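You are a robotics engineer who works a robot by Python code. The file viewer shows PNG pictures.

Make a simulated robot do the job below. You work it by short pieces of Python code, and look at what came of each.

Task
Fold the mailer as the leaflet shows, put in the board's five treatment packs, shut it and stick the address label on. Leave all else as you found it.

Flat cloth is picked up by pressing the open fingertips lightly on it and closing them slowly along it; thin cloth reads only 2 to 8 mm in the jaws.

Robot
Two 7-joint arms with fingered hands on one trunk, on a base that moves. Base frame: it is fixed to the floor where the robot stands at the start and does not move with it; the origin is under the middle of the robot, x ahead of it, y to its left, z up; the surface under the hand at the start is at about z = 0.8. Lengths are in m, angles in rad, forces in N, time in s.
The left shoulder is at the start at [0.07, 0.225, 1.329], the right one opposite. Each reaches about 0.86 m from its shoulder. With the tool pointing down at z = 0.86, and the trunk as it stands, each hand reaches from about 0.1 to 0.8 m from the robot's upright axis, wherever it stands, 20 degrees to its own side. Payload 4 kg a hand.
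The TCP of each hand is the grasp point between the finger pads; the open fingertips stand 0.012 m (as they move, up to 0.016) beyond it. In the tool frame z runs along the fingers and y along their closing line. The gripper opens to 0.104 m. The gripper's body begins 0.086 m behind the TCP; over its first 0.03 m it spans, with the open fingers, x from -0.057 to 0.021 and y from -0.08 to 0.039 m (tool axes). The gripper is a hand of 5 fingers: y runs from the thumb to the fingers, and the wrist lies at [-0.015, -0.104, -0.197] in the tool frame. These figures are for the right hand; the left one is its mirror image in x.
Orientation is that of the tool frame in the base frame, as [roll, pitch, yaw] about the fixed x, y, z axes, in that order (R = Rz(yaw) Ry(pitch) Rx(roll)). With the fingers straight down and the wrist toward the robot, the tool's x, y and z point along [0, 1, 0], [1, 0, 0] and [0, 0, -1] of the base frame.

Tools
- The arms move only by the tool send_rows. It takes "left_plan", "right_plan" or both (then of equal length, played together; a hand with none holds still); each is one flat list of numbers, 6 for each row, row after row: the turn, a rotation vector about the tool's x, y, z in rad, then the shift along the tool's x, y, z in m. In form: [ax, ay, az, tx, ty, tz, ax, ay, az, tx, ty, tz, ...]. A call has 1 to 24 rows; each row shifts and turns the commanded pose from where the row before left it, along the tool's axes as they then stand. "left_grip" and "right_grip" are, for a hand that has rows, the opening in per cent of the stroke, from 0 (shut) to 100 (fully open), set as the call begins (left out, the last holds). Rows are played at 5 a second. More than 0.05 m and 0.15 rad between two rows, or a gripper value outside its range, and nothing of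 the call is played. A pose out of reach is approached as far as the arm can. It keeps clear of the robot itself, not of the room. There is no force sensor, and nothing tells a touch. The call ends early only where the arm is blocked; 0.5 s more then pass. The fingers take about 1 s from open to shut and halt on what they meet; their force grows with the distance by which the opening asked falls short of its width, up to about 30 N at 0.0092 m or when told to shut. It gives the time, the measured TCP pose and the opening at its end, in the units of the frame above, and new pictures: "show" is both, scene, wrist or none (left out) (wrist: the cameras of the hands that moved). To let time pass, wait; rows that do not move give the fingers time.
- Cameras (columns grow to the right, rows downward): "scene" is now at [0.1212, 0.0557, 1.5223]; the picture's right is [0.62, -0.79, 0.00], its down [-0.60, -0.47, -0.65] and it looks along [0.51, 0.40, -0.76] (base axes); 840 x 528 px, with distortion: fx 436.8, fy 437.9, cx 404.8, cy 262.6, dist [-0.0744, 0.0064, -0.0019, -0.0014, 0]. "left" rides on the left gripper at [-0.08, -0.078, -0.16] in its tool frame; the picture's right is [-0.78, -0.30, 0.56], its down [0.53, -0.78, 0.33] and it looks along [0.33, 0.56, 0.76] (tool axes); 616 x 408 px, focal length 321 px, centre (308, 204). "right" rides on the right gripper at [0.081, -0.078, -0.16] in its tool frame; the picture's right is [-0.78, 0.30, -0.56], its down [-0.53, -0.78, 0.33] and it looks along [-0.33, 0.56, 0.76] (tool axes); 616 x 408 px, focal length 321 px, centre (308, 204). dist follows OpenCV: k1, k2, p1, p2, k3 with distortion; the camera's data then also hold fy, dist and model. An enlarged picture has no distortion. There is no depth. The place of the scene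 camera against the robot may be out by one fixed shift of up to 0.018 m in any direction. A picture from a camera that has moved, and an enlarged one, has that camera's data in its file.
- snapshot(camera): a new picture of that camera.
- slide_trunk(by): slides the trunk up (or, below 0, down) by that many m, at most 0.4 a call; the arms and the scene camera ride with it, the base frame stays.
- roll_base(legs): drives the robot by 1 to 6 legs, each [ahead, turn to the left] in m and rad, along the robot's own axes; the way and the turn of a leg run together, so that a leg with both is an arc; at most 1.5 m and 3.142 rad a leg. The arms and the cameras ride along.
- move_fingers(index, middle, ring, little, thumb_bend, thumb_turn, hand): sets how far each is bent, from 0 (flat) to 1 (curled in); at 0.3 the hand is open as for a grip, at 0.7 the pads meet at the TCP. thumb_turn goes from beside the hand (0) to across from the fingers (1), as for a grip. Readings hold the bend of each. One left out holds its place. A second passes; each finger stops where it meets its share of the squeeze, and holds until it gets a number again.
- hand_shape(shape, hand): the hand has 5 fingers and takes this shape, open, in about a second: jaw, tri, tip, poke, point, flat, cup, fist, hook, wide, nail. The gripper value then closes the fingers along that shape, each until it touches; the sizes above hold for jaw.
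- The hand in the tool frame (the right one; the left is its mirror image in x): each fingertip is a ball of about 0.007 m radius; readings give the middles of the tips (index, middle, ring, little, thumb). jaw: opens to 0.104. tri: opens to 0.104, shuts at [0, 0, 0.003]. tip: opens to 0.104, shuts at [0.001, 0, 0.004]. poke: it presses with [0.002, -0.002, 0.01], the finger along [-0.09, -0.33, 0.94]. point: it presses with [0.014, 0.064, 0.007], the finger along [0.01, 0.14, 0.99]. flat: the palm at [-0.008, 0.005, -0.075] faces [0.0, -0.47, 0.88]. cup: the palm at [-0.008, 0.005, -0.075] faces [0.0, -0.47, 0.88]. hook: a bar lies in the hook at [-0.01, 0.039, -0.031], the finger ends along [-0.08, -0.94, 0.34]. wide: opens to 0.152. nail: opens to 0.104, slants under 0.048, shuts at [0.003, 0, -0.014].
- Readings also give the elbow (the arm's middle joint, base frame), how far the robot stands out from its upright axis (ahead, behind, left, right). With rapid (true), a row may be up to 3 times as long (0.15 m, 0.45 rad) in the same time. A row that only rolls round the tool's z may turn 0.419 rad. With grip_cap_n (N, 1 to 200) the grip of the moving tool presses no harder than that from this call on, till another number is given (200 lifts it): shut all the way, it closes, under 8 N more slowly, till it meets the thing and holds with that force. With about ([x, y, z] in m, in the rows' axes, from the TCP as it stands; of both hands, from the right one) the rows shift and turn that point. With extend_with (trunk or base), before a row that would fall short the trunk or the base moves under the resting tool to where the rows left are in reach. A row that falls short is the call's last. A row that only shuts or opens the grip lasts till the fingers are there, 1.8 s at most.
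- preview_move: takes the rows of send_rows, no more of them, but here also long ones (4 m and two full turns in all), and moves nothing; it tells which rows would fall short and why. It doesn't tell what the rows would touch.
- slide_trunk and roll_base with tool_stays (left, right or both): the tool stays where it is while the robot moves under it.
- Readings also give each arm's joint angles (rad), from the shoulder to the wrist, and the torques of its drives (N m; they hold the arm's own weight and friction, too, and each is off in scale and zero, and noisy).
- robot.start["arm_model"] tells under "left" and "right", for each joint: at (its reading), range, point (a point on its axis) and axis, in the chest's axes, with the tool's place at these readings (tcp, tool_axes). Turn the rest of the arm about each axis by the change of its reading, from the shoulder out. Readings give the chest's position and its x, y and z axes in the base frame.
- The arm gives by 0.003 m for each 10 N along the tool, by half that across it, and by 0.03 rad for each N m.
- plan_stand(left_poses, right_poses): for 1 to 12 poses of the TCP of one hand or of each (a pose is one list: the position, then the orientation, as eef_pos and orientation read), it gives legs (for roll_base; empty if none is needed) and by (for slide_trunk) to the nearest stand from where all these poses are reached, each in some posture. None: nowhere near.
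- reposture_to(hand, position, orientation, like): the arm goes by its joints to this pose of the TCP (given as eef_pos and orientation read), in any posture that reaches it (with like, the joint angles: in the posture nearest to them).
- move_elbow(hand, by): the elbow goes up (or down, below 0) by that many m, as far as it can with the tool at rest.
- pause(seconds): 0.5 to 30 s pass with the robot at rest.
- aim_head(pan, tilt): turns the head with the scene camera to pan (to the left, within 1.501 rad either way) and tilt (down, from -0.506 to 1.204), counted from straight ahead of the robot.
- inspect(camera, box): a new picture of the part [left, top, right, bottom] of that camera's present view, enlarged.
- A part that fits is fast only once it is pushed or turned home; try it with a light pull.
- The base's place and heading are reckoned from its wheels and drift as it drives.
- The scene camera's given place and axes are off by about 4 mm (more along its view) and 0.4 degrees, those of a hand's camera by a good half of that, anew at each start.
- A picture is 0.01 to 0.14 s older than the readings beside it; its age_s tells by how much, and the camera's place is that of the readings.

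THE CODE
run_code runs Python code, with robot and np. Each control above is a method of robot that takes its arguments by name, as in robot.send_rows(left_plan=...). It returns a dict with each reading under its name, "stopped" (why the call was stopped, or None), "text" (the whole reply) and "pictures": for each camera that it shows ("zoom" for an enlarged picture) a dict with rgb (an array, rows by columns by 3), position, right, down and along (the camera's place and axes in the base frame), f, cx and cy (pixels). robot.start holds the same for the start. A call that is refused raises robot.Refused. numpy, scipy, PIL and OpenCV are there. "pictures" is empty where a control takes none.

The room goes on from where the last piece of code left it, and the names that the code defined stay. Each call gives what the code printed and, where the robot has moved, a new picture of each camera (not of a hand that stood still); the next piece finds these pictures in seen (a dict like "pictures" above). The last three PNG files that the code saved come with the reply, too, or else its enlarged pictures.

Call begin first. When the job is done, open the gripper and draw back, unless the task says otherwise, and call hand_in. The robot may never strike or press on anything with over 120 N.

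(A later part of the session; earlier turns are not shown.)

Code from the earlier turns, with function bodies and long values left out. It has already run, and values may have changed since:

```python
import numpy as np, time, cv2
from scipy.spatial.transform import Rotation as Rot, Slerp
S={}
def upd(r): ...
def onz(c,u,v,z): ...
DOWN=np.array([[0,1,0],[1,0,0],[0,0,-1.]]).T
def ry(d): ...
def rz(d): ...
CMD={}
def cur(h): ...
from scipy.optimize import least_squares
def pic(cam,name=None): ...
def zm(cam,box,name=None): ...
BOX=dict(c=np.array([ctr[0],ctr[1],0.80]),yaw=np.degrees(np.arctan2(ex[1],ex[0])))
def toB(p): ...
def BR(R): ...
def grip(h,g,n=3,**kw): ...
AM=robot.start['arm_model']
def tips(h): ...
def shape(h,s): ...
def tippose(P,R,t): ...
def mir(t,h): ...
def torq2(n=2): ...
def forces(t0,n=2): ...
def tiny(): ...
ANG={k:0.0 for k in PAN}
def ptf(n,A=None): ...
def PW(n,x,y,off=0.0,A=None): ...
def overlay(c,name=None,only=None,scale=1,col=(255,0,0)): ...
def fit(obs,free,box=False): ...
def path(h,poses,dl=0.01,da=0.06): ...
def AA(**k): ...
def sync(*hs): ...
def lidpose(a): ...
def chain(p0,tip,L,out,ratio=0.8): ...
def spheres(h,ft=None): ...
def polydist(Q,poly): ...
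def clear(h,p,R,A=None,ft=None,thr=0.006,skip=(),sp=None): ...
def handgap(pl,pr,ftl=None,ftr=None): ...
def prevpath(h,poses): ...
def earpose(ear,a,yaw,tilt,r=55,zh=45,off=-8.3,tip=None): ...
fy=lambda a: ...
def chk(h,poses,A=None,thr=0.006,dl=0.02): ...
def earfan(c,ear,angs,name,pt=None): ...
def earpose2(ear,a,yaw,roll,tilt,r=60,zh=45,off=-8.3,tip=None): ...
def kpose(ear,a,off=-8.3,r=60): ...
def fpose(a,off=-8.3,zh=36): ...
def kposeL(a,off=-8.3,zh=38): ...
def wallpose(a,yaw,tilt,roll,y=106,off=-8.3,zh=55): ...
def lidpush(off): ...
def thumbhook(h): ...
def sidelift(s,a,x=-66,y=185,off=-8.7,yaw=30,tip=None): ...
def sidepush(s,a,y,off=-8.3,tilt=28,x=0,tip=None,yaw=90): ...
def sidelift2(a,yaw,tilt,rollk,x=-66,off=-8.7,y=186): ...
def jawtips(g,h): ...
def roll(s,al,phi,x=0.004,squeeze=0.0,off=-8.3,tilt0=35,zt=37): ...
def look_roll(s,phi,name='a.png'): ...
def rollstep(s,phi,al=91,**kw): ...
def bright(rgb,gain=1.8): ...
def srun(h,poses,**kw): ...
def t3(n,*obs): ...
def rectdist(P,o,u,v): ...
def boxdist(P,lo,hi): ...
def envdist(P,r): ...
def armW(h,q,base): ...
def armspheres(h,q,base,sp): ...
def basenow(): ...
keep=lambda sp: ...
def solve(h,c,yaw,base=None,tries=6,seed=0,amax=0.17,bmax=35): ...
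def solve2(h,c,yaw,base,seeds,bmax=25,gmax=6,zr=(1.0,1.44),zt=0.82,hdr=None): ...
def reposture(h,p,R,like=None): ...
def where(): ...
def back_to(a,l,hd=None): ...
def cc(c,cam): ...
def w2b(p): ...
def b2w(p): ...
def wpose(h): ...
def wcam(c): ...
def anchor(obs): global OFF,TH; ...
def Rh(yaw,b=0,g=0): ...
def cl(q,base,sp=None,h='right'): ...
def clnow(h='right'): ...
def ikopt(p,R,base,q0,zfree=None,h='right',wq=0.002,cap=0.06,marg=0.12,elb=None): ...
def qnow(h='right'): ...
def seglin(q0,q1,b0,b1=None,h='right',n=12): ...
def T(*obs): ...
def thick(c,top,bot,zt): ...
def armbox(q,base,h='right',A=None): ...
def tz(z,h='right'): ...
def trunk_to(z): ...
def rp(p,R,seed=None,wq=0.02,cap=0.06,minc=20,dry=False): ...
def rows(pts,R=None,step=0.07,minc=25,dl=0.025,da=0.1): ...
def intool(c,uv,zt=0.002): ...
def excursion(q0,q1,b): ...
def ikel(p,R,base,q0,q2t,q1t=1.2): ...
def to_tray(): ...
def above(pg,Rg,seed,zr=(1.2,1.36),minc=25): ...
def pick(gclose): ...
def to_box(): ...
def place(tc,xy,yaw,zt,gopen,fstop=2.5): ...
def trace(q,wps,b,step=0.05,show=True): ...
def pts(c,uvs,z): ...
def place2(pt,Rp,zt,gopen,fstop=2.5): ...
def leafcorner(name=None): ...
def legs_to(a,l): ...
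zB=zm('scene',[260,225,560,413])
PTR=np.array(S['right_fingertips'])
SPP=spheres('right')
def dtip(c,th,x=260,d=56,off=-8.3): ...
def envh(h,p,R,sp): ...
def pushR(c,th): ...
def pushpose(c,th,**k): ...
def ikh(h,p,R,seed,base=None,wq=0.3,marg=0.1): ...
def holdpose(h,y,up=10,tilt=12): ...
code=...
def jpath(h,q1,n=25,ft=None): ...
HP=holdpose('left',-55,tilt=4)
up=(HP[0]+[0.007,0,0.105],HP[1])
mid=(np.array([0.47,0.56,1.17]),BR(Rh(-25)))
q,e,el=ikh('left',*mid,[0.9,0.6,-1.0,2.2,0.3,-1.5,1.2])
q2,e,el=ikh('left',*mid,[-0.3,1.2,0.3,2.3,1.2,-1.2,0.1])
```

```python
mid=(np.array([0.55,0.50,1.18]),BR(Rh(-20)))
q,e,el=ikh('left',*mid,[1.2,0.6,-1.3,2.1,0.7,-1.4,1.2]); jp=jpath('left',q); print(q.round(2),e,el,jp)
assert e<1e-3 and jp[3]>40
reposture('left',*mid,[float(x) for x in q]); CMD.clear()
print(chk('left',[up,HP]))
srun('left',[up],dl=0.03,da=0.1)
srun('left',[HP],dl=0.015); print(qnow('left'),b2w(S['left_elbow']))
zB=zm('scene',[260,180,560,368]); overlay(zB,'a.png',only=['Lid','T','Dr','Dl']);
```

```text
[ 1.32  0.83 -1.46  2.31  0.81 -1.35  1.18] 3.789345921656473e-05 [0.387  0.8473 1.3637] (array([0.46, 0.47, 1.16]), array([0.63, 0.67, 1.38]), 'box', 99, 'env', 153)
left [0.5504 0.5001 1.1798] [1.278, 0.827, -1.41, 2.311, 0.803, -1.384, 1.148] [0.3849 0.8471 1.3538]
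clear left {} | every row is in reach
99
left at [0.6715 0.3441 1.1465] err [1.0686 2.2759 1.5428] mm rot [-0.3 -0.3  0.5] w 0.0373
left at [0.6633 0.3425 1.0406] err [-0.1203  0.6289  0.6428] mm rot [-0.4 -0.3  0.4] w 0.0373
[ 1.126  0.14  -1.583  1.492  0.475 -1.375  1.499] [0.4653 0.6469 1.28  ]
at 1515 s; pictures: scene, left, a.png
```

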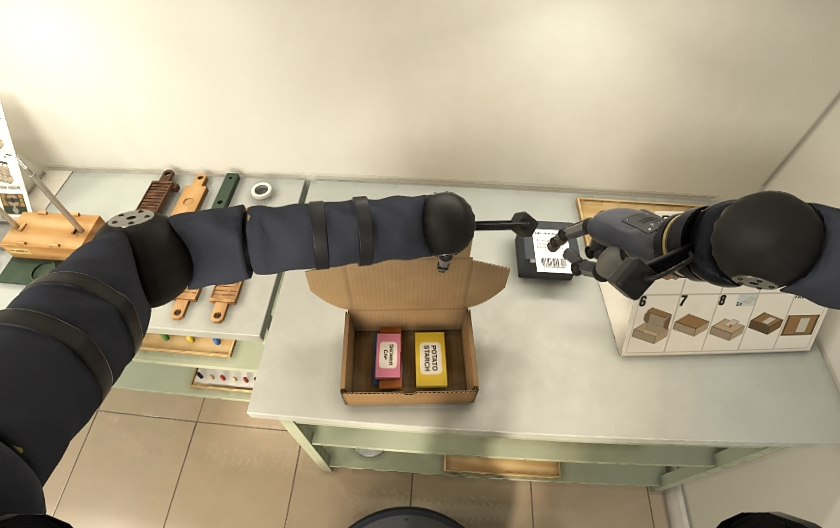

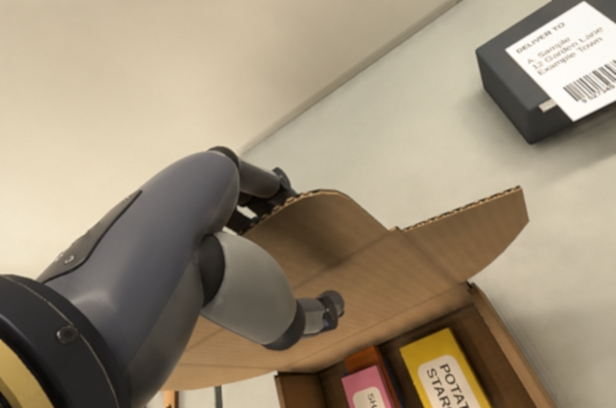

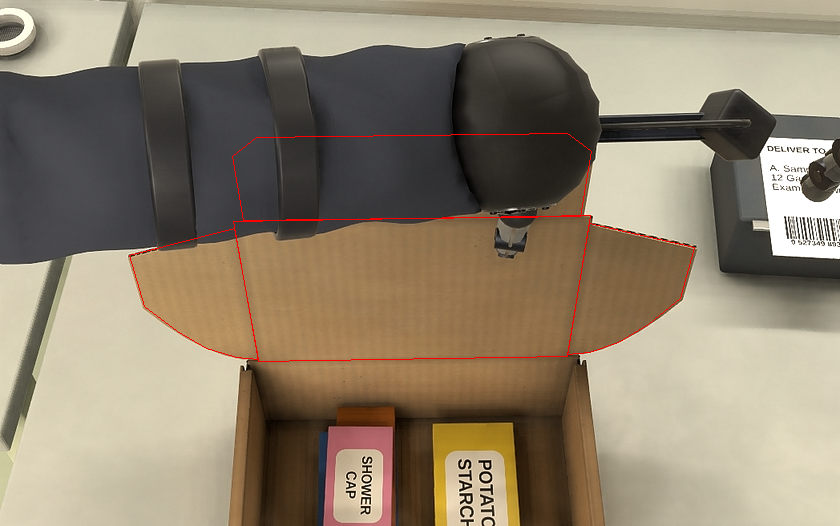

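```python
grip('left',0,8,grip_cap_n=25); print(S['left_gripper_width'],S['left_fingertips'])
P0=pushpose('r',-14)
pre=[(np.array([0.60,0.14,1.12]),P0[1]),(P0[0]+[0.005,-0.01,0.09],P0[1]),P0]
print(chk('right',pre),[handgap(wpose('left'),p_) for p_ in path('right',pre,0.03,0.2)][::2])
srun('right',pre,dl=0.02,da=0.1); print(clnow())
zB=zm('scene',[300,200,600,388]); overlay(zB,'a.png',only=['Lid','T','Dr','Dl','F']);
```

```text
0.0 [[-0.0063, 0.0034, 0.0043], [0.0103, 0.0032, 0.0029], [0.0269, 0.0034, 0.0003], [0.0423, 0.0025, -0.0114], [-0.0001, -0.0083, 0.0033]]
clear right {} | every row is in reach
99 [(24, 'cam', 'idx1'), (52, 'cam', 'idx1'), (80, 'cam', 'idx1'), (99, 'palm', 'idx3'), (91, 'idx2', 'idxT'), (93, 'idxT', 'idxT')]
right at [0.6572 0.184  0.9681] err [ 0.7836  0.653  -2.3738] mm rot [ 0.3 -0.1 -0. ] w 0.0001
({'leaf': 78, 'strut': 142, 'wall': 321, 'rwall': 361, 'shelf': 271, 'brk': 483, 'disp': 109}, array([ 0.403, -0.064,  1.288]), array([ 1.  ,  0.84, -1.57,  1.18,  2.41, -0.72, -1.  ]), np.float64(1.418))
at 1522 s; pictures: scene, right, left, a.png
```

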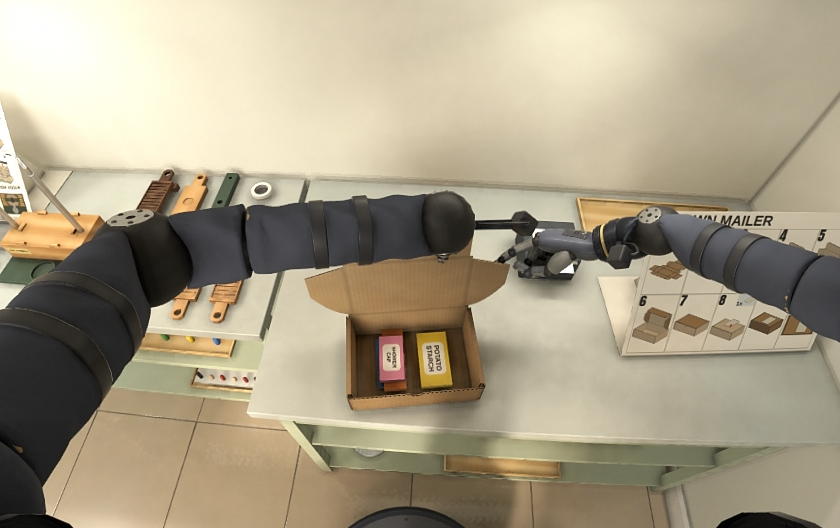

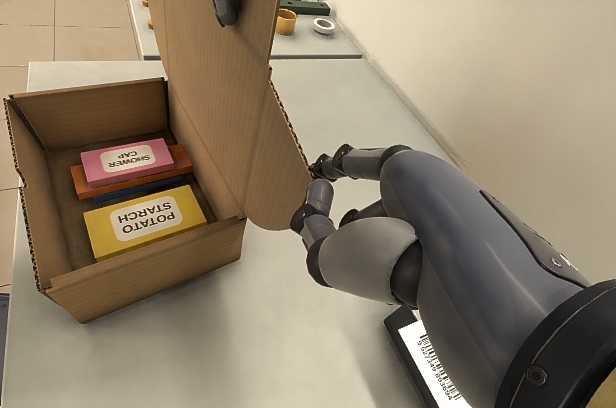

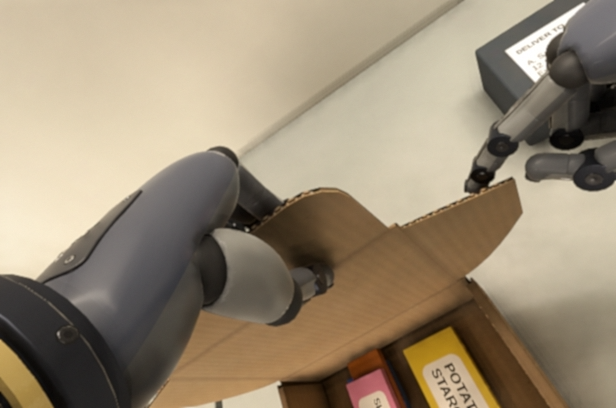

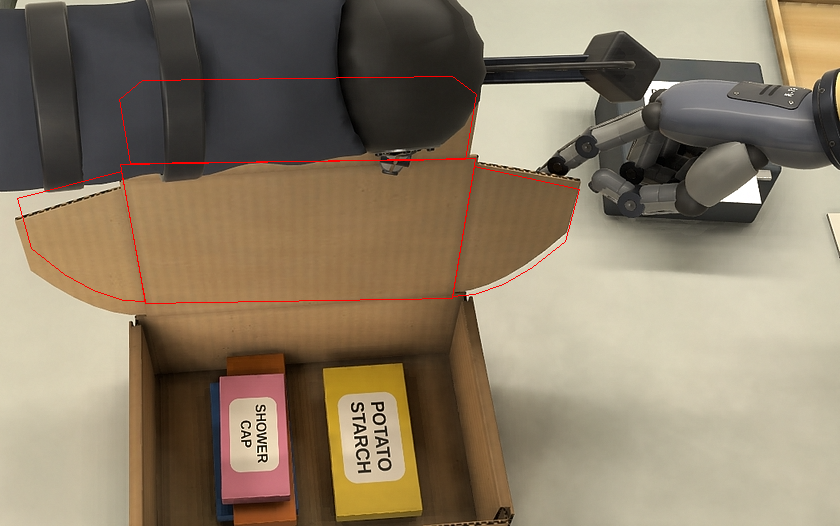

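```python
zB=zm('scene',[280,240,560,416],'a.png'); lB=pic('left')
```

```text
at 1522 s; pictures: a.png
```

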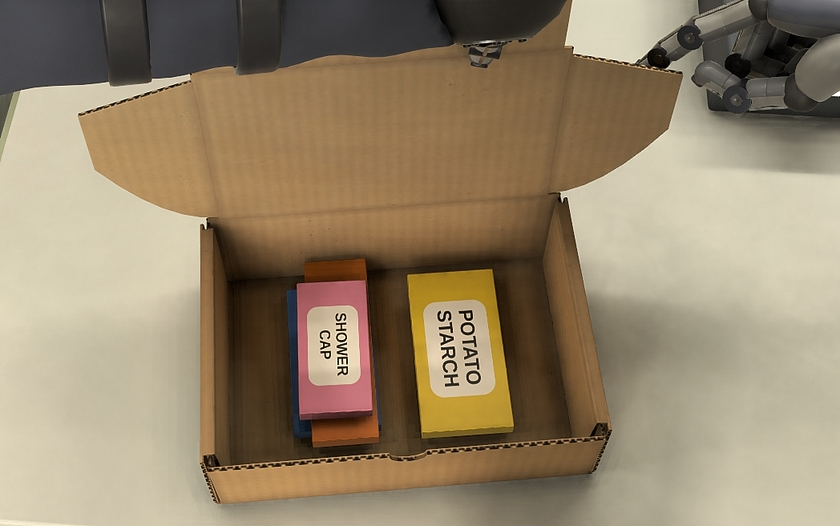

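```python
fit([(zB,'base',(-77.5,119.5),(216,502)),(zB,'base',(-77.5,-119.5),(597,472)),(zB,'F',(-154,115),(204,468)),(zB,'F',(-154,-115),(607,435)),(zB,'Lid',(303,-107),(573,46)),(zB,'Dl',(272,175),(80,116)),(zB,'Dr',(272,-175),(682,73)),(zB,'K',(153.5,115),(206,218)),(zB,'K',(153.5,-115),(561,193))],['F','K','Lid'],box=True)
t0=torq2()
def arc(c,a0,a1,step=5,**k):
    n=max(1,int(np.ceil(abs(a1-a0)/step))); return [pushpose(c,t,**k) for t in np.linspace(a0,a1,n+1)[1:]]
srun('right',[pushpose('r',-8)]+arc('r',-8,60),dl=0.006); print(forces(t0))
zB=zm('scene',[280,240,560,416]); ANG['Dr']=60; overlay(zB,'a.png',only=['Lid','T','Dr','Dl','F']);
```

```text
{'F': np.float64(86.3), 'K': np.float64(86.3), 'Lid': np.float64(0.3)} {'c': array([0.5654, 0.3839, 0.8   ]), 'yaw': np.float64(7.168720604525805)} res [0.5 1.6 2.8 0.8 0.7 0.6 0.2 1.3 0.9]
right at [0.5908 0.199  0.9661] err [ 1.8007 -0.7221 -0.391 ] mm rot [ 0.2  0.  -0.6] w 0.0001
{'left': array([-2.1,  1.8, -0.8]), 'right': array([4.6, 0. , 0.6])}
at 1528 s; pictures: scene, right, a.png
```

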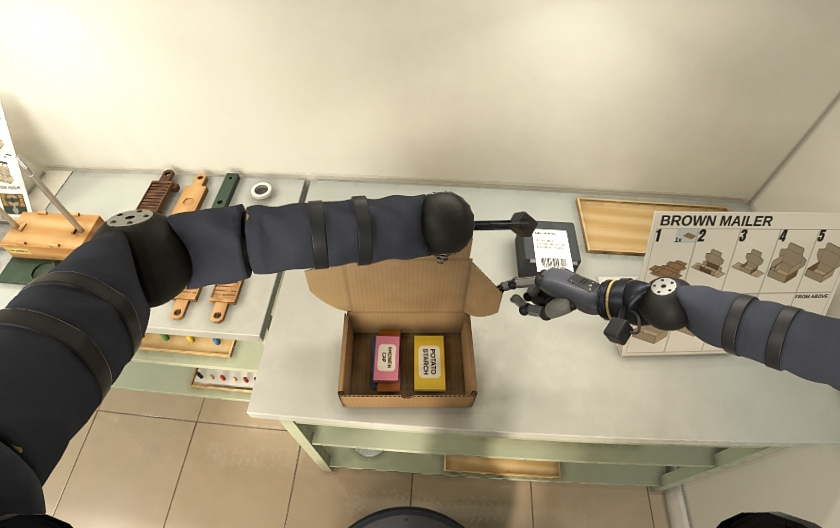

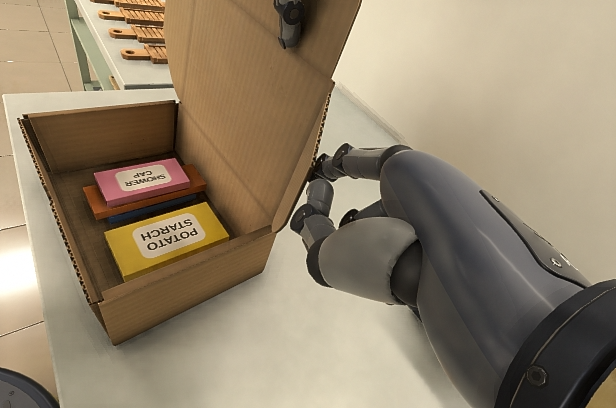

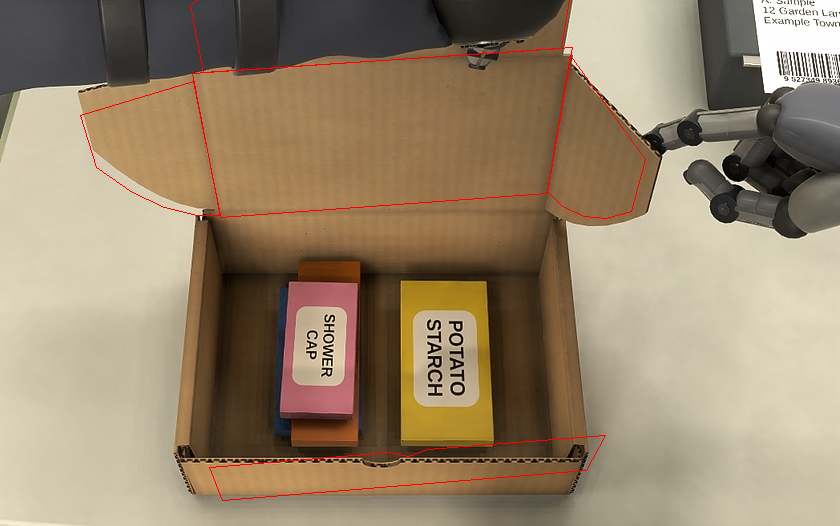

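```python
fit([(zB,'base',(-77.5,119.5),(189,492)),(zB,'base',(-77.5,-119.5),(575,494)),(zB,'F',(-154,115),(178,460)),(zB,'F',(-154,-115),(586,459)),(zB,'Lid',(303,-107),(572,52)),(zB,'Dl',(272,175),(79,92)),(zB,'Dr',(272,-175),(662,152)),(zB,'K',(153.5,115),(202,210)),(zB,'K',(153.5,-115),(558,213))],['F','K','Lid','Dr'],box=True)
def inP(n,P):
    R,t=ptf(n); return ((toB(P)-t)@R*1000).round(1)
print(inP('Dr',tips('right')[0]),S['right_fingertips'][0])
srun('right',arc('r',55,95,d=54),dl=0.006); print(forces(t0))
zB=zm('scene',[280,240,560,416]); ANG['Dr']=90; overlay(zB,'a.png',only=['Lid','T','Dr','Dl','F']);
```

```text
{'F': np.float64(85.6), 'K': np.float64(87.1), 'Lid': np.float64(-4.2), 'Dr': np.float64(43.0)} {'c': array([0.5615, 0.3929, 0.8   ]), 'yaw': np.float64(2.5115334817009214)} res [1.4 1.7 2.1 2.7 1.3 0.9 0.  1.9 1. ]
[ 258.4 -159.9   -3. ] [0.0143, 0.0623, 0.0]
right at [0.5616 0.2453 0.964 ] err [ 0.916  -0.0027 -1.1646] mm rot [ 0.3  0.1 -0.4] w 0.0
{'left': array([-0.4,  1.6, -0.6]), 'right': array([ 6.1,  1.9, -2.9])}
at 1531 s; pictures: scene, right, a.png
```

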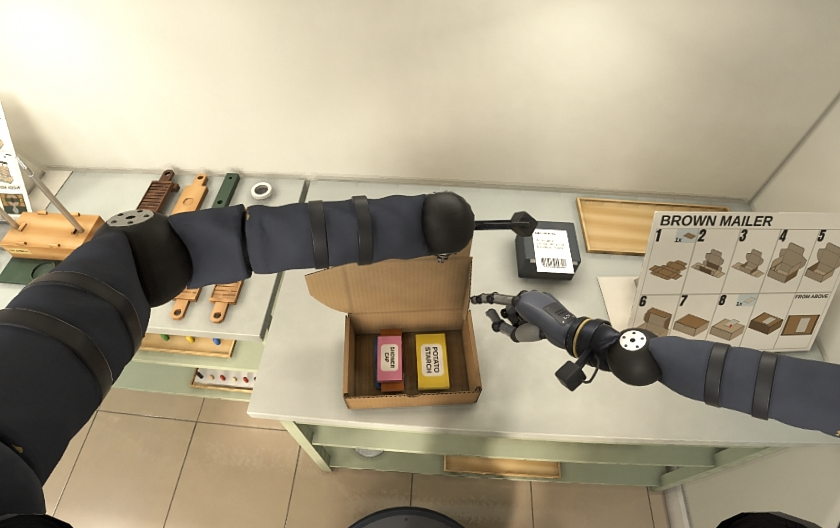

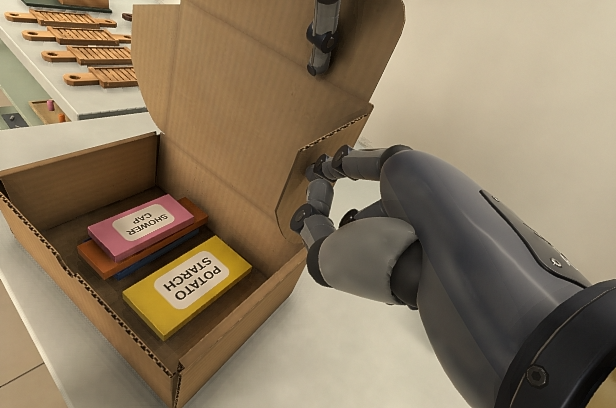

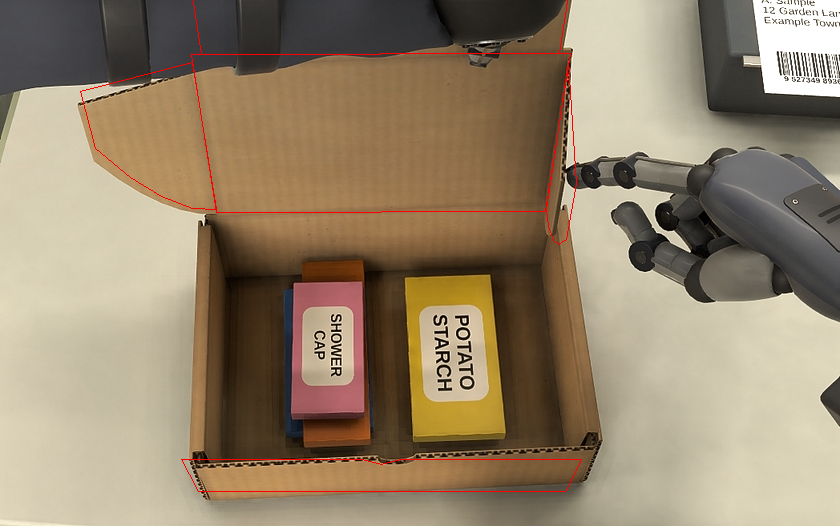

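```python
fit([(zB,'base',(-77.5,119.5),(207,499)),(zB,'base',(-77.5,-119.5),(588,481)),(zB,'F',(-154,115),(194,466)),(zB,'F',(-154,-115),(599,445)),(zB,'Lid',(303,-107),(572,49)),(zB,'Dl',(272,175),(79,105)),(zB,'Dr',(272,-175),(562,187)),(zB,'K',(153.5,115),(205,215))],['F','K','Lid','Dr'],box=True)
print(inP('Dr',tips('right')[0]))
srun('right',arc('r',95,110,d=54),dl=0.004); print(forces(t0))
zB=zm('scene',[280,240,560,416],'a.png'); zD=zm('scene',[430,250,510,330],'b.png')
```

```text
{'F': np.float64(85.9), 'K': np.float64(85.4), 'Lid': np.float64(1.0), 'Dr': np.float64(99.7)} {'c': array([0.5637, 0.3875, 0.8   ]), 'yaw': np.float64(5.345893288798408)} res [0.9 1.3 2.3 1.6 1.8 1.3 2.3 1. ]
[ 260.3 -160.8   -8.2]
right at [0.5654 0.2569 0.9588] err [ 1.2802  0.2051 -1.4523] mm rot [ 0.1  0.  -0.2] w 0.0961
{'left': array([-0.2,  1.6, -0.1]), 'right': array([ 7.2,  3.3, -4.2])}
at 1534 s; pictures: scene, right, a.png, b.png
```

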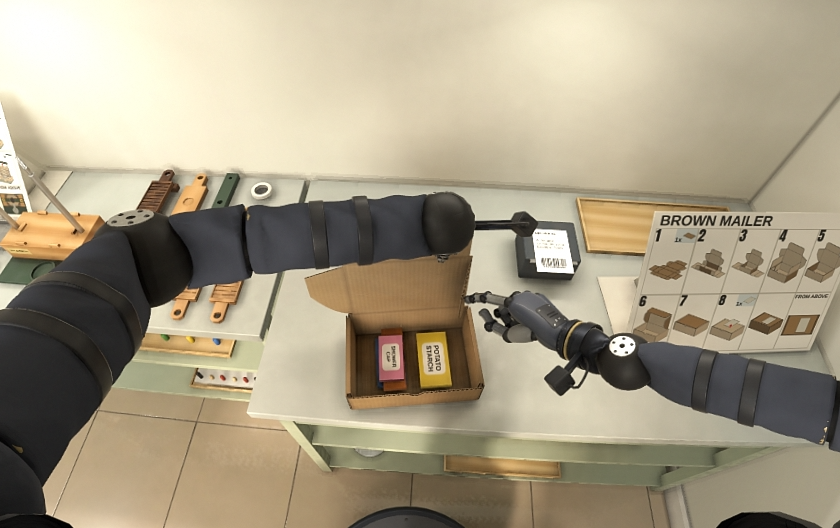

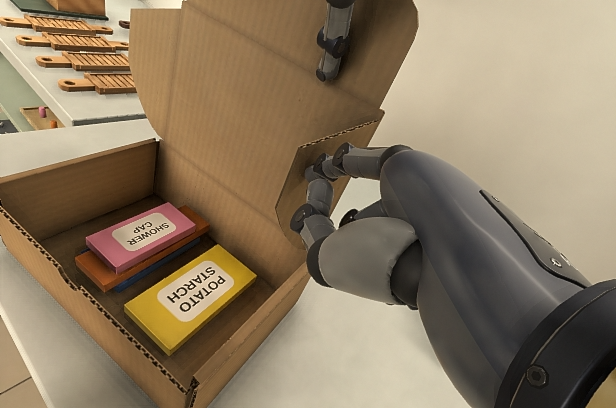

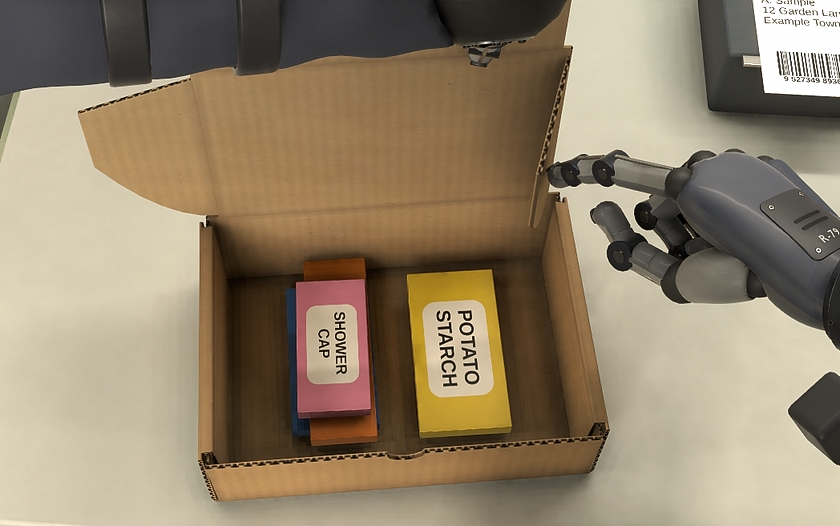

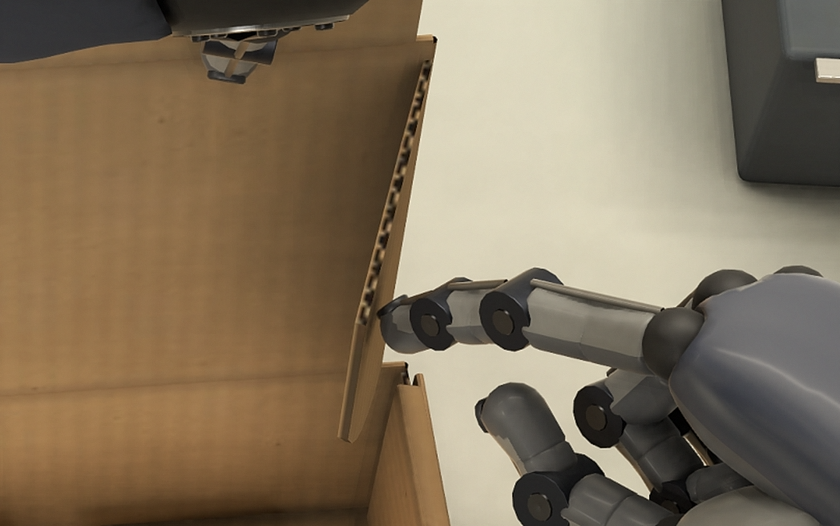

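```python
fit([(zB,'base',(-77.5,119.5),(215,501)),(zB,'base',(-77.5,-119.5),(595,472)),(zB,'F',(-154,115),(202,467)),(zB,'F',(-154,-115),(606,436)),(zD,'Lid',(303,-107),(435,39)),(zB,'Dl',(272,175),(78,113)),(zD,'Dr',(272,-175),(362,324)),(zD,'Dr',(219,-175),(344,438)),(zB,'K',(153.5,115),(205,216))],['F','K','Lid','Dr'],box=True)
def flapang(c,z,uv0,uv1):
    s=1 if c=='l' else -1
    P0=onz(z,*uv0,PW('D'+c,296,s*107)[2]); P1=onz(z,*uv1,PW('D'+c,272,s*175)[2])
    R,t=ptf('Lid'); d=(toB(P1)-toB(P0))@R; return round(float(np.degrees(np.arctan2(d[2],s*d[1]))),1),round(np.hypot(d[1],d[2])*1000,1)
print(flapang('r',zD,(427,62),(362,324)))
upd(robot.pause(seconds=14))
srun('right',arc('r',110,72,d=54),dl=0.004); upd(robot.pause(seconds=3))
zB=zm('scene',[280,240,560,416],'a.png'); zD=zm('scene',[430,250,510,330],'b.png')
```

```text
{'F': np.float64(86.1), 'K': np.float64(85.3), 'Lid': np.float64(1.9), 'Dr': np.float64(111.5)} {'c': array([0.5657, 0.385 , 0.8   ]), 'yaw': np.float64(6.993360020404436)} res [1.  1.7 2.7 1.5 0.7 0.8 0.2 0.5 1.2]
(111.3, np.float64(66.8))
right at [0.5828 0.2134 0.9626] err [ 1.1606  0.5677 -1.9632] mm rot [-0.1  0.2  0.1] w 0.0
at 1555 s; pictures: scene, right, a.png, b.png
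```

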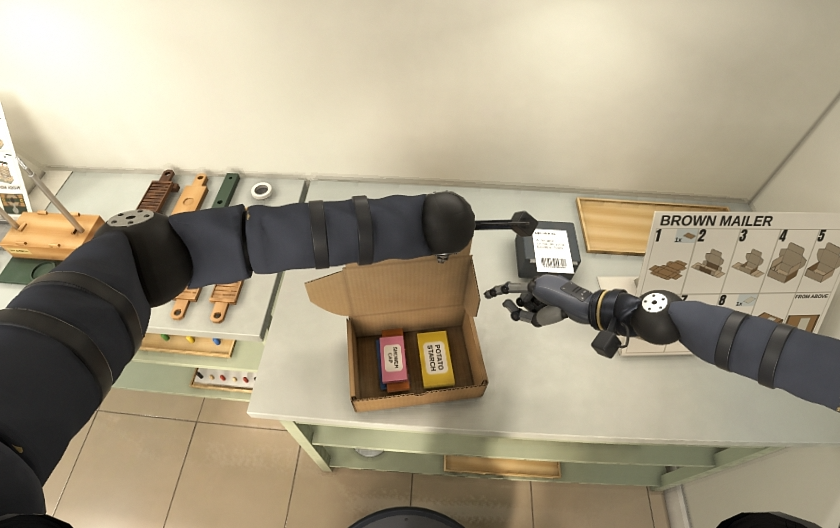

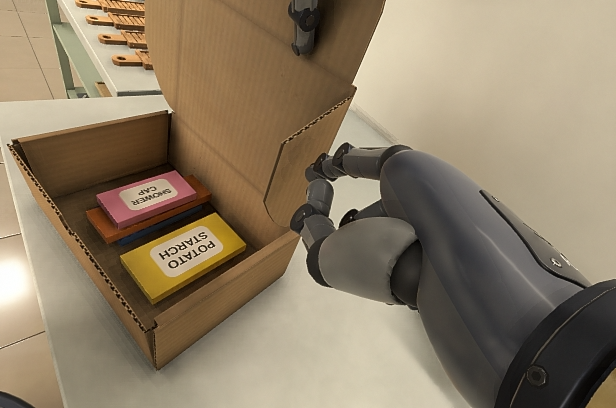

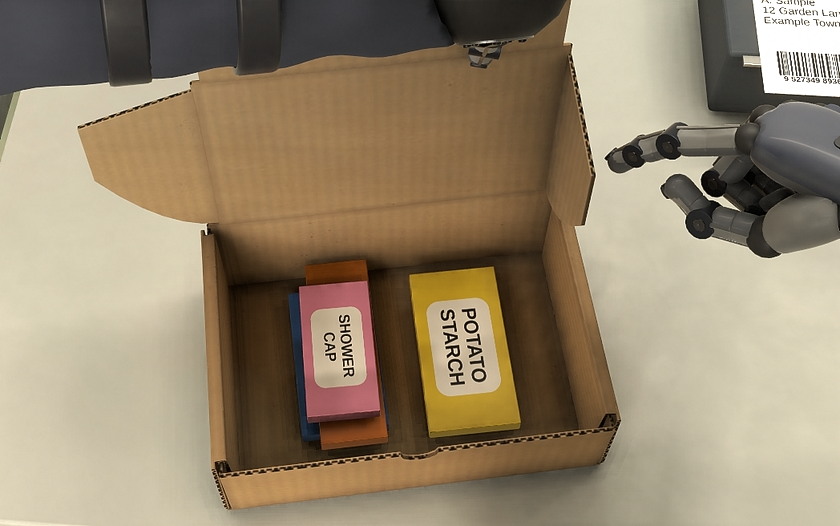

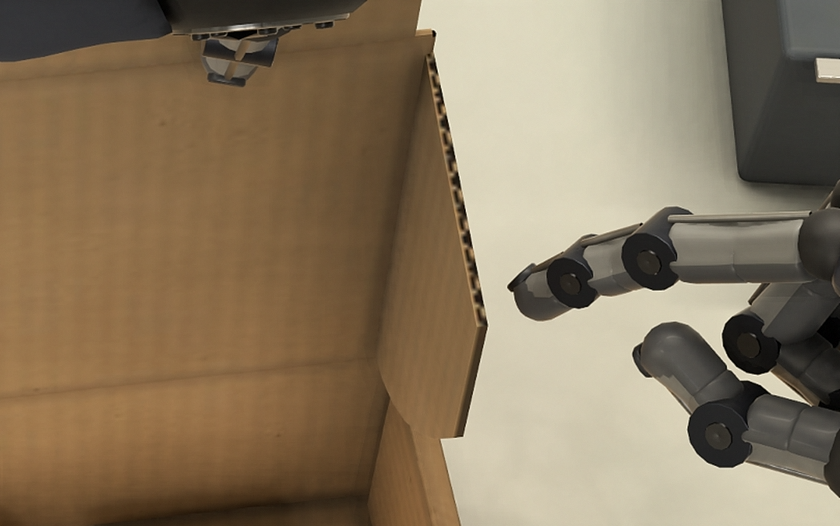

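```python
fit([(zB,'base',(-77.5,119.5),(229,508)),(zB,'base',(-77.5,-119.5),(605,462)),(zB,'F',(-154,115),(216,476)),(zB,'F',(-154,-115),(617,428)),(zD,'Lid',(303,-107),(434,33)),(zB,'Dl',(272,175),(78,127)),(zD,'Dr',(272,-175),(483,326)),(zD,'Dr',(219,-175),(459,437)),(zB,'K',(153.5,115),(208,224))],['F','K','Lid','Dr'],box=True)
print(flapang('r',zD,(430,56),(483,326)))
tiny()
```

```text
{'F': np.float64(85.3), 'K': np.float64(86.3), 'Lid': np.float64(1.6), 'Dr': np.float64(89.0)} {'c': array([0.5665, 0.3806, 0.8   ]), 'yaw': np.float64(9.449581401071786)} res [1.7 1.4 2.8 0.8 0.3 1.1 0.4 0.5 0.3]
(88.7, np.float64(67.0))
at 1555 s; pictures: t.png
```

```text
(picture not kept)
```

```python
p,R=cur('right'); srun('right',[(p+[-0.01,-0.03,0.03],R),(np.array([0.56,0.12,1.10]),BR(Rh(35)))],dl=0.02,da=0.1)
p,R=cur('left'); c0=BOX['c'].copy(); Q=rz(-6)
srun('left',[(c0+Q@(p-c0)+[0.004,0.004,0],Q@R)],dl=0.004,da=0.02)
grip('left',36,5)
p,R=cur('left'); srun('left',[(p+[0.007,0,0.11],R),(np.array([0.60,0.60,1.16]),Rh(-35))],dl=0.02,da=0.1)
zB=zm('scene',[270,220,550,416],'a.png')
```

```text
right at [0.5608 0.1192 1.0978] err [ 0.7579 -0.788  -2.2   ] mm rot [ 0.3 -0.2 -0.3] w 0.0
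left at [0.6623 0.3363 1.0408] err [-0.5426  0.4103  0.8428] mm rot [-0.2 -0.1  0.3] w 0.0
left at [0.5992 0.6    1.16  ] err [-0.8167  0.0075 -0.    ] mm rot [-0.4 -0.2  0.4] w 0.0377
at 1566 s; pictures: scene, right, left, a.png
```

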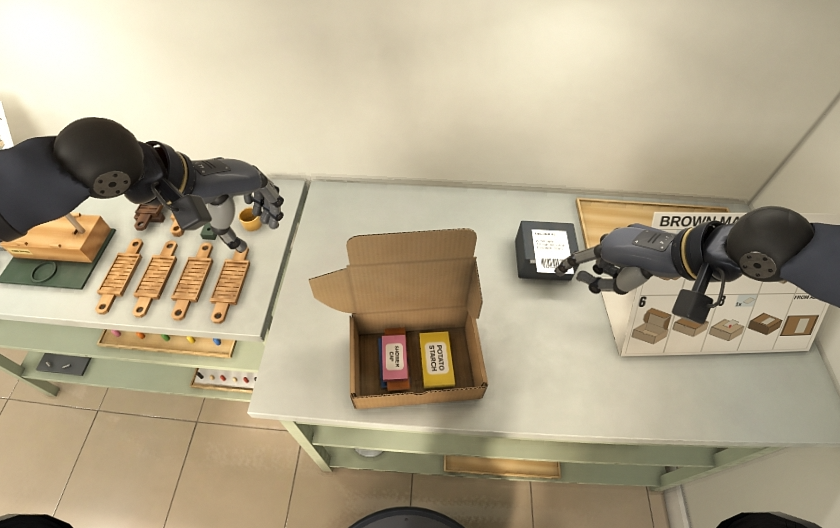

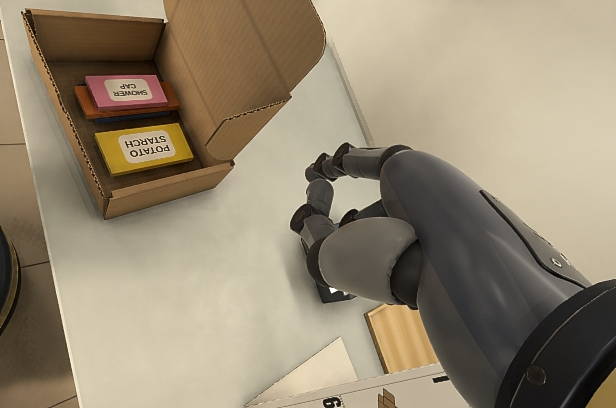

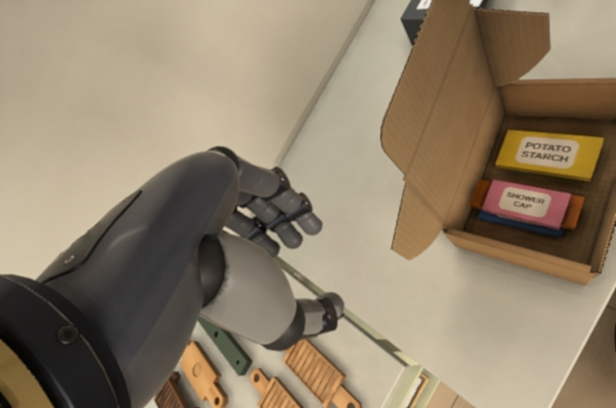

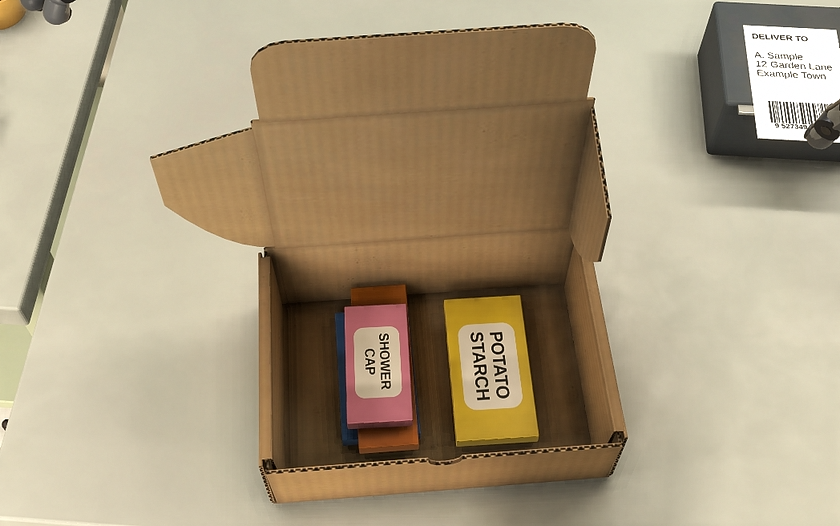

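```python
fit([(zB,'base',(-77.5,119.5),(273,502)),(zB,'base',(-77.5,-119.5),(614,474)),(zB,'F',(-154,115),(263,471)),(zB,'F',(-154,-115),(626,442)),(zB,'Lid',(303,-107),(594,98)),(zB,'Lid',(303,107),(252,122)),(zB,'Dl',(272,175),(150,158)),(zB,'Dr',(272,-175),(610,218)),(zB,'K',(153.5,115),(265,247))],['F','K','Lid','Dr'],box=True)
shape('right','jaw'); grip('right',36,5); shape('left','point')
HP=holdpose('right',55,tilt=4); up=(HP[0]+[0.007,0,0.105],HP[1])
pre=[(np.array([0.58,0.17,1.15]),BR(Rh(25))),(up[0]+[-0.02,-0.08,0.01],HP[1]),up,HP]
print(chk('right',pre),handgap(wpose('left'),up),clnow())
```

```text
{'F': np.float64(86.0), 'K': np.float64(85.6), 'Lid': np.float64(2.9), 'Dr': np.float64(88.7)} {'c': array([0.5686, 0.3788, 0.8   ]), 'yaw': np.float64(7.251407201398829)} res [0.4 1.6 2.8 2.2 0.5 0.5 1.2 0.9 0.2]
clear right {} | every row is in reach
99 (44, 'cam', 'cam') ({'leaf': 183, 'strut': 240, 'wall': 433, 'rwall': 265, 'shelf': 292, 'brk': 556, 'disp': 255}, array([ 0.279, -0.165,  1.4  ]), array([ 1.34,  1.4 , -1.75,  2.11,  1.27, -0.6 ,  0.07]), np.float64(1.42))
at 1571 s; pictures: scene, right, left
```

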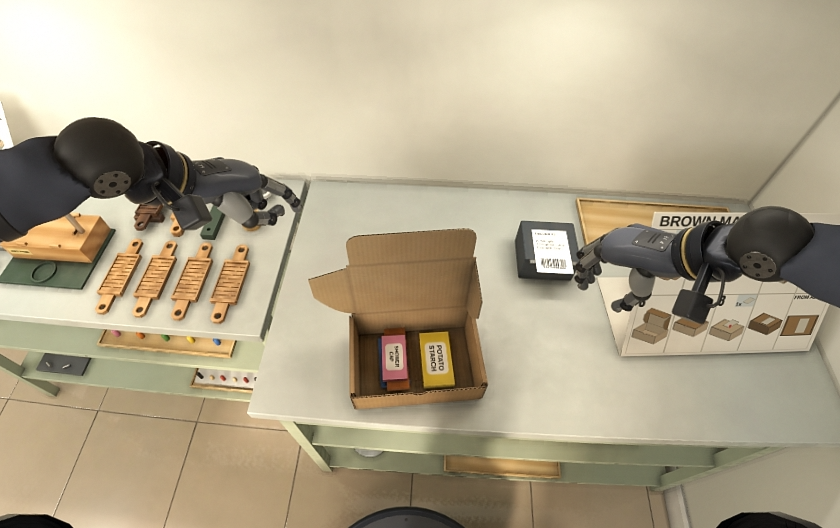

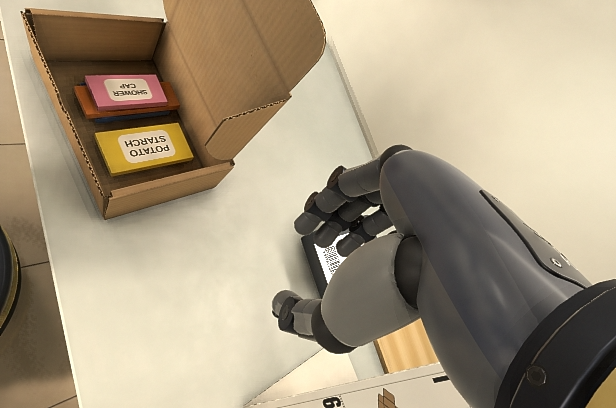

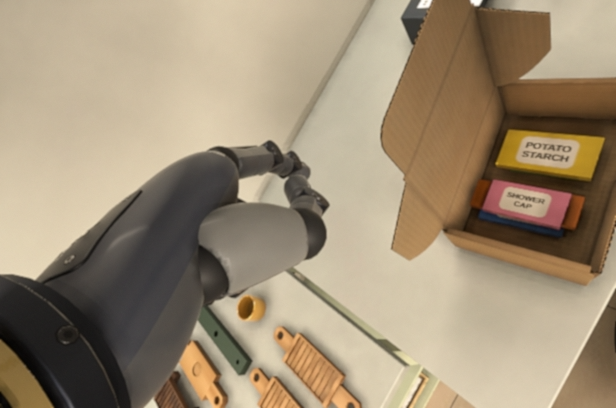

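```python
P0=pushpose('l',-18)
srun('left',[(P0[0]+[0.0,0.03,0.11],P0[1])],dl=0.02,da=0.1)
srun('right',pre[:3],dl=0.03,da=0.1); srun('right',[HP],dl=0.015); print(clnow())
grip('right',0,8,grip_cap_n=25)
zB=zm('scene',[270,240,550,416],'a.png')
```

```text
left at [0.6166 0.6284 1.0817] err [-1.1164  0.5657  0.0976] mm rot [-0.2  0.   0.2] w 0.0
right at [0.6552 0.4428 1.1448] err [ 1.034  -1.3841 -0.4211] mm rot [ 0.   0.2 -0. ] w 0.038
right at [0.6487 0.4444 1.0404] err [1.5695 0.1683 0.1789] mm rot [ 0.   0.2 -0. ] w 0.038
({'leaf': 310, 'strut': 368, 'wall': 356, 'rwall': 542, 'shelf': 281, 'brk': 600, 'disp': 299}, array([0.499, 0.112, 1.302]), array([ 1.21,  0.23, -1.73,  1.62,  0.48, -1.29,  1.56]), np.float64(1.419))
at 1581 s; pictures: scene, right, left, a.png
```

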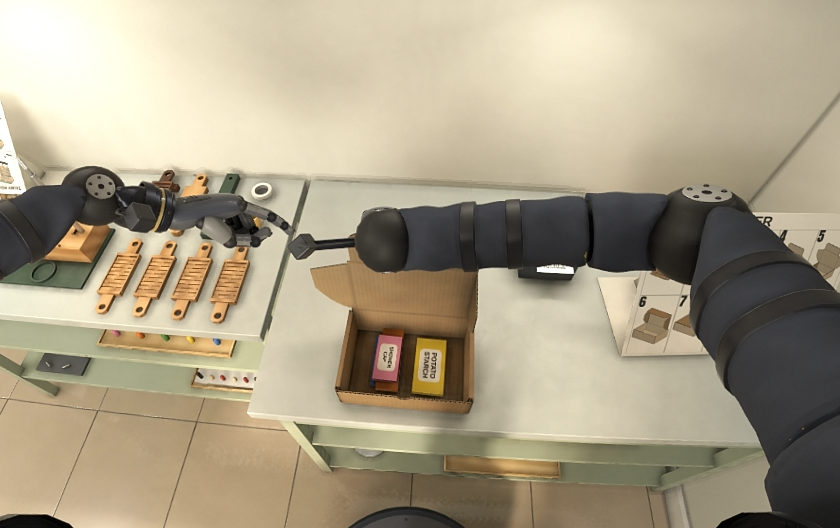

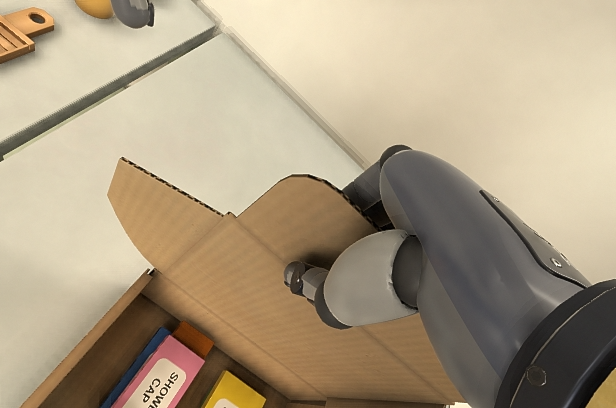

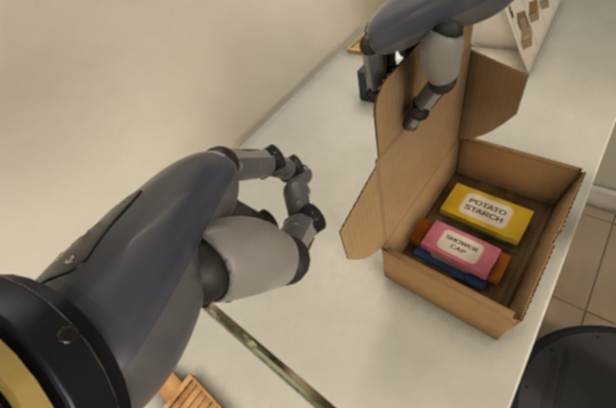

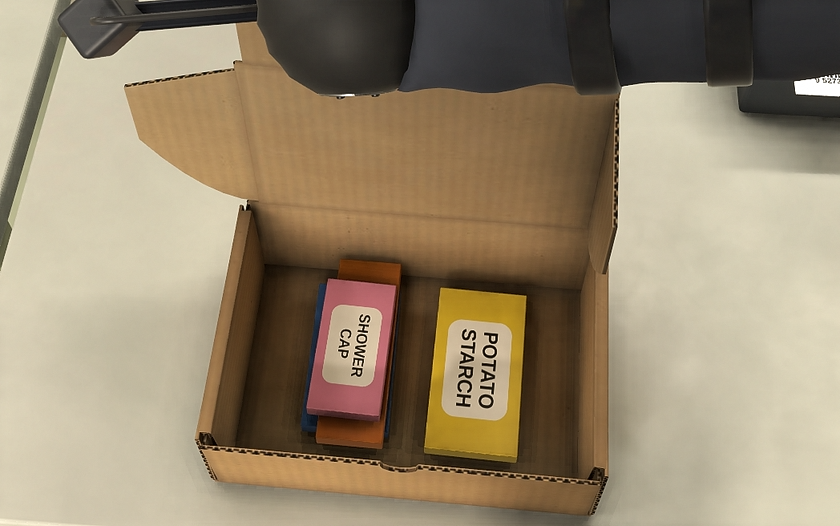

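```python
fit([(zB,'base',(-77.5,119.5),(212,479)),(zB,'base',(-77.5,-119.5),(595,515)),(zB,'F',(-154,115),(199,446)),(zB,'F',(-154,-115),(604,484)),(zB,'Lid',(303,107),(234,62)),(zB,'Dl',(272,175),(125,86)),(zB,'Dr',(272,-175),(616,228)),(zB,'K',(153.5,115),(247,200))],['F','K','Lid'],box=True)
BOX0=dict(BOX); piv=PW('T',313,55); piv[2]=0.8
def twist(yaw):
    BOX['yaw']=yaw; BOX['c']=piv+rz(yaw-BOX0['yaw'])@(BOX0['c']-piv)
def arcT(c,ths,**k):
    out=[]
    for th in ths:
        twist(float(np.interp(th,[-20,0,25,45,100,111],[BOX0['yaw'],BOX0['yaw'],7,8.1,5.3,3.6]))); out.append(pushpose(c,th,**k))
    return out
P0=arcT('l',[-14])[0]
pre=[(P0[0]+[0.005,0.01,0.09],P0[1]),P0]
print(chk('left',pre),[handgap(p_,wpose('right'))[0] for p_ in path('left',pre,0.03,0.2)])
srun('left',pre,dl=0.02,da=0.1)
t0=torq2()
srun('left',arcT('l',np.arange(-10,61,5),d=55),dl=0.006); print(forces(t0))
zB=zm('scene',[270,240,550,416]); ANG['Dl']=57; overlay(zB,'a.png',only=['Lid','T','Dr','Dl','F']);
```

```text
{'F': np.float64(85.0), 'K': np.float64(86.1), 'Lid': np.float64(2.6)} {'c': array([0.5599, 0.3929, 0.8   ]), 'yaw': np.float64(-2.707033398346532)} res [0.6 1.3 1.6 2.2 0.9 0.8 1.  0.8]
clear left {} | every row is in reach
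99 [96, 86, 86, 88, 92, 97]
left at [0.6417 0.6027 0.9725] err [0.0595 0.6203 0.6692] mm rot [-0.1  0.1  0.6] w 0.0
left at [0.5445 0.5626 0.9664] err [0.4633 0.9814 1.4351] mm rot [-0.5 -0.   0.5] w 0.0958
{'left': array([-0.7,  4.9,  5.2]), 'right': array([-2.8, -1.3,  0.2])}
at 1590 s; pictures: scene, left, a.png
```

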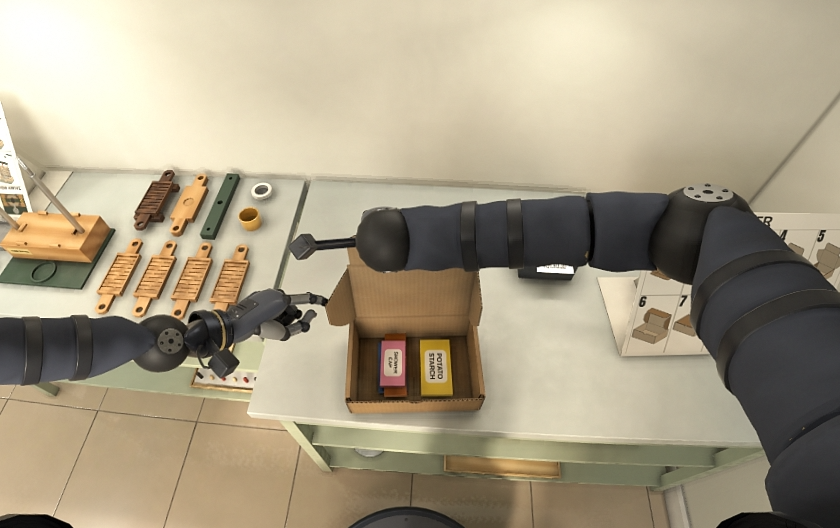

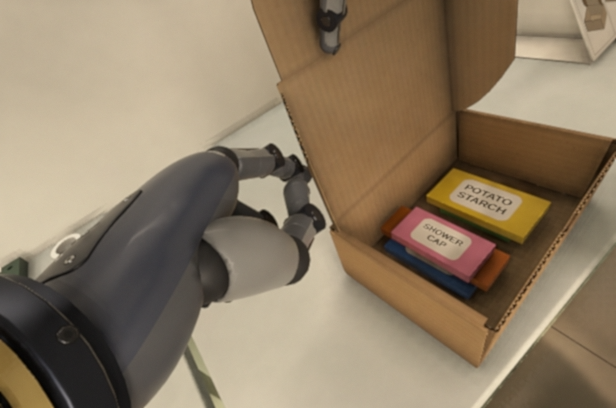

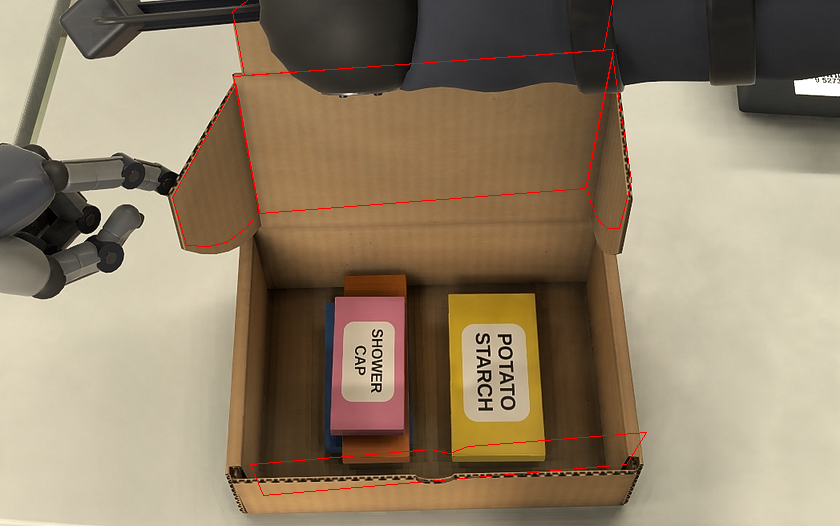

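```python
fit([(zB,'base',(-77.5,119.5),(242,513)),(zB,'base',(-77.5,-119.5),(627,502)),(zB,'F',(-154,115),(230,480)),(zB,'F',(-154,-115),(640,467)),(zB,'Lid',(303,107),(234,75)),(zB,'Dl',(272,175),(170,192)),(zB,'Dr',(272,-175),(632,200)),(zB,'K',(153.5,115),(249,228))],['F','K','Lid','Dl'],box=True)
print(inP('Dl',tips('left')[0]))
srun('left',arc('l',62,100,d=54),dl=0.005); print(forces(t0))
zB=zm('scene',[270,240,550,416],'a.png'); zD=zm('scene',[310,255,390,335],'b.png')
```

```text
{'F': np.float64(86.2), 'K': np.float64(86.9), 'Lid': np.float64(-2.6), 'Dl': np.float64(57.9)} {'c': array([0.5541, 0.3808, 0.8   ]), 'yaw': np.float64(3.9980703383175205)} res [0.3 0.9 2.8 2.  1.  1.1 1.  0.5]
[257.9 161.7  -6.3]
left at [0.534  0.521  0.9634] err [-0.1417 -0.4605 -0.1022] mm rot [-0.2 -0.   0.4] w 0.0002
{'left': array([ 1.8,  1.4, -2.4]), 'right': array([-0.2, -1.3,  0.8])}
at 1595 s; pictures: scene, left, a.png, b.png
```

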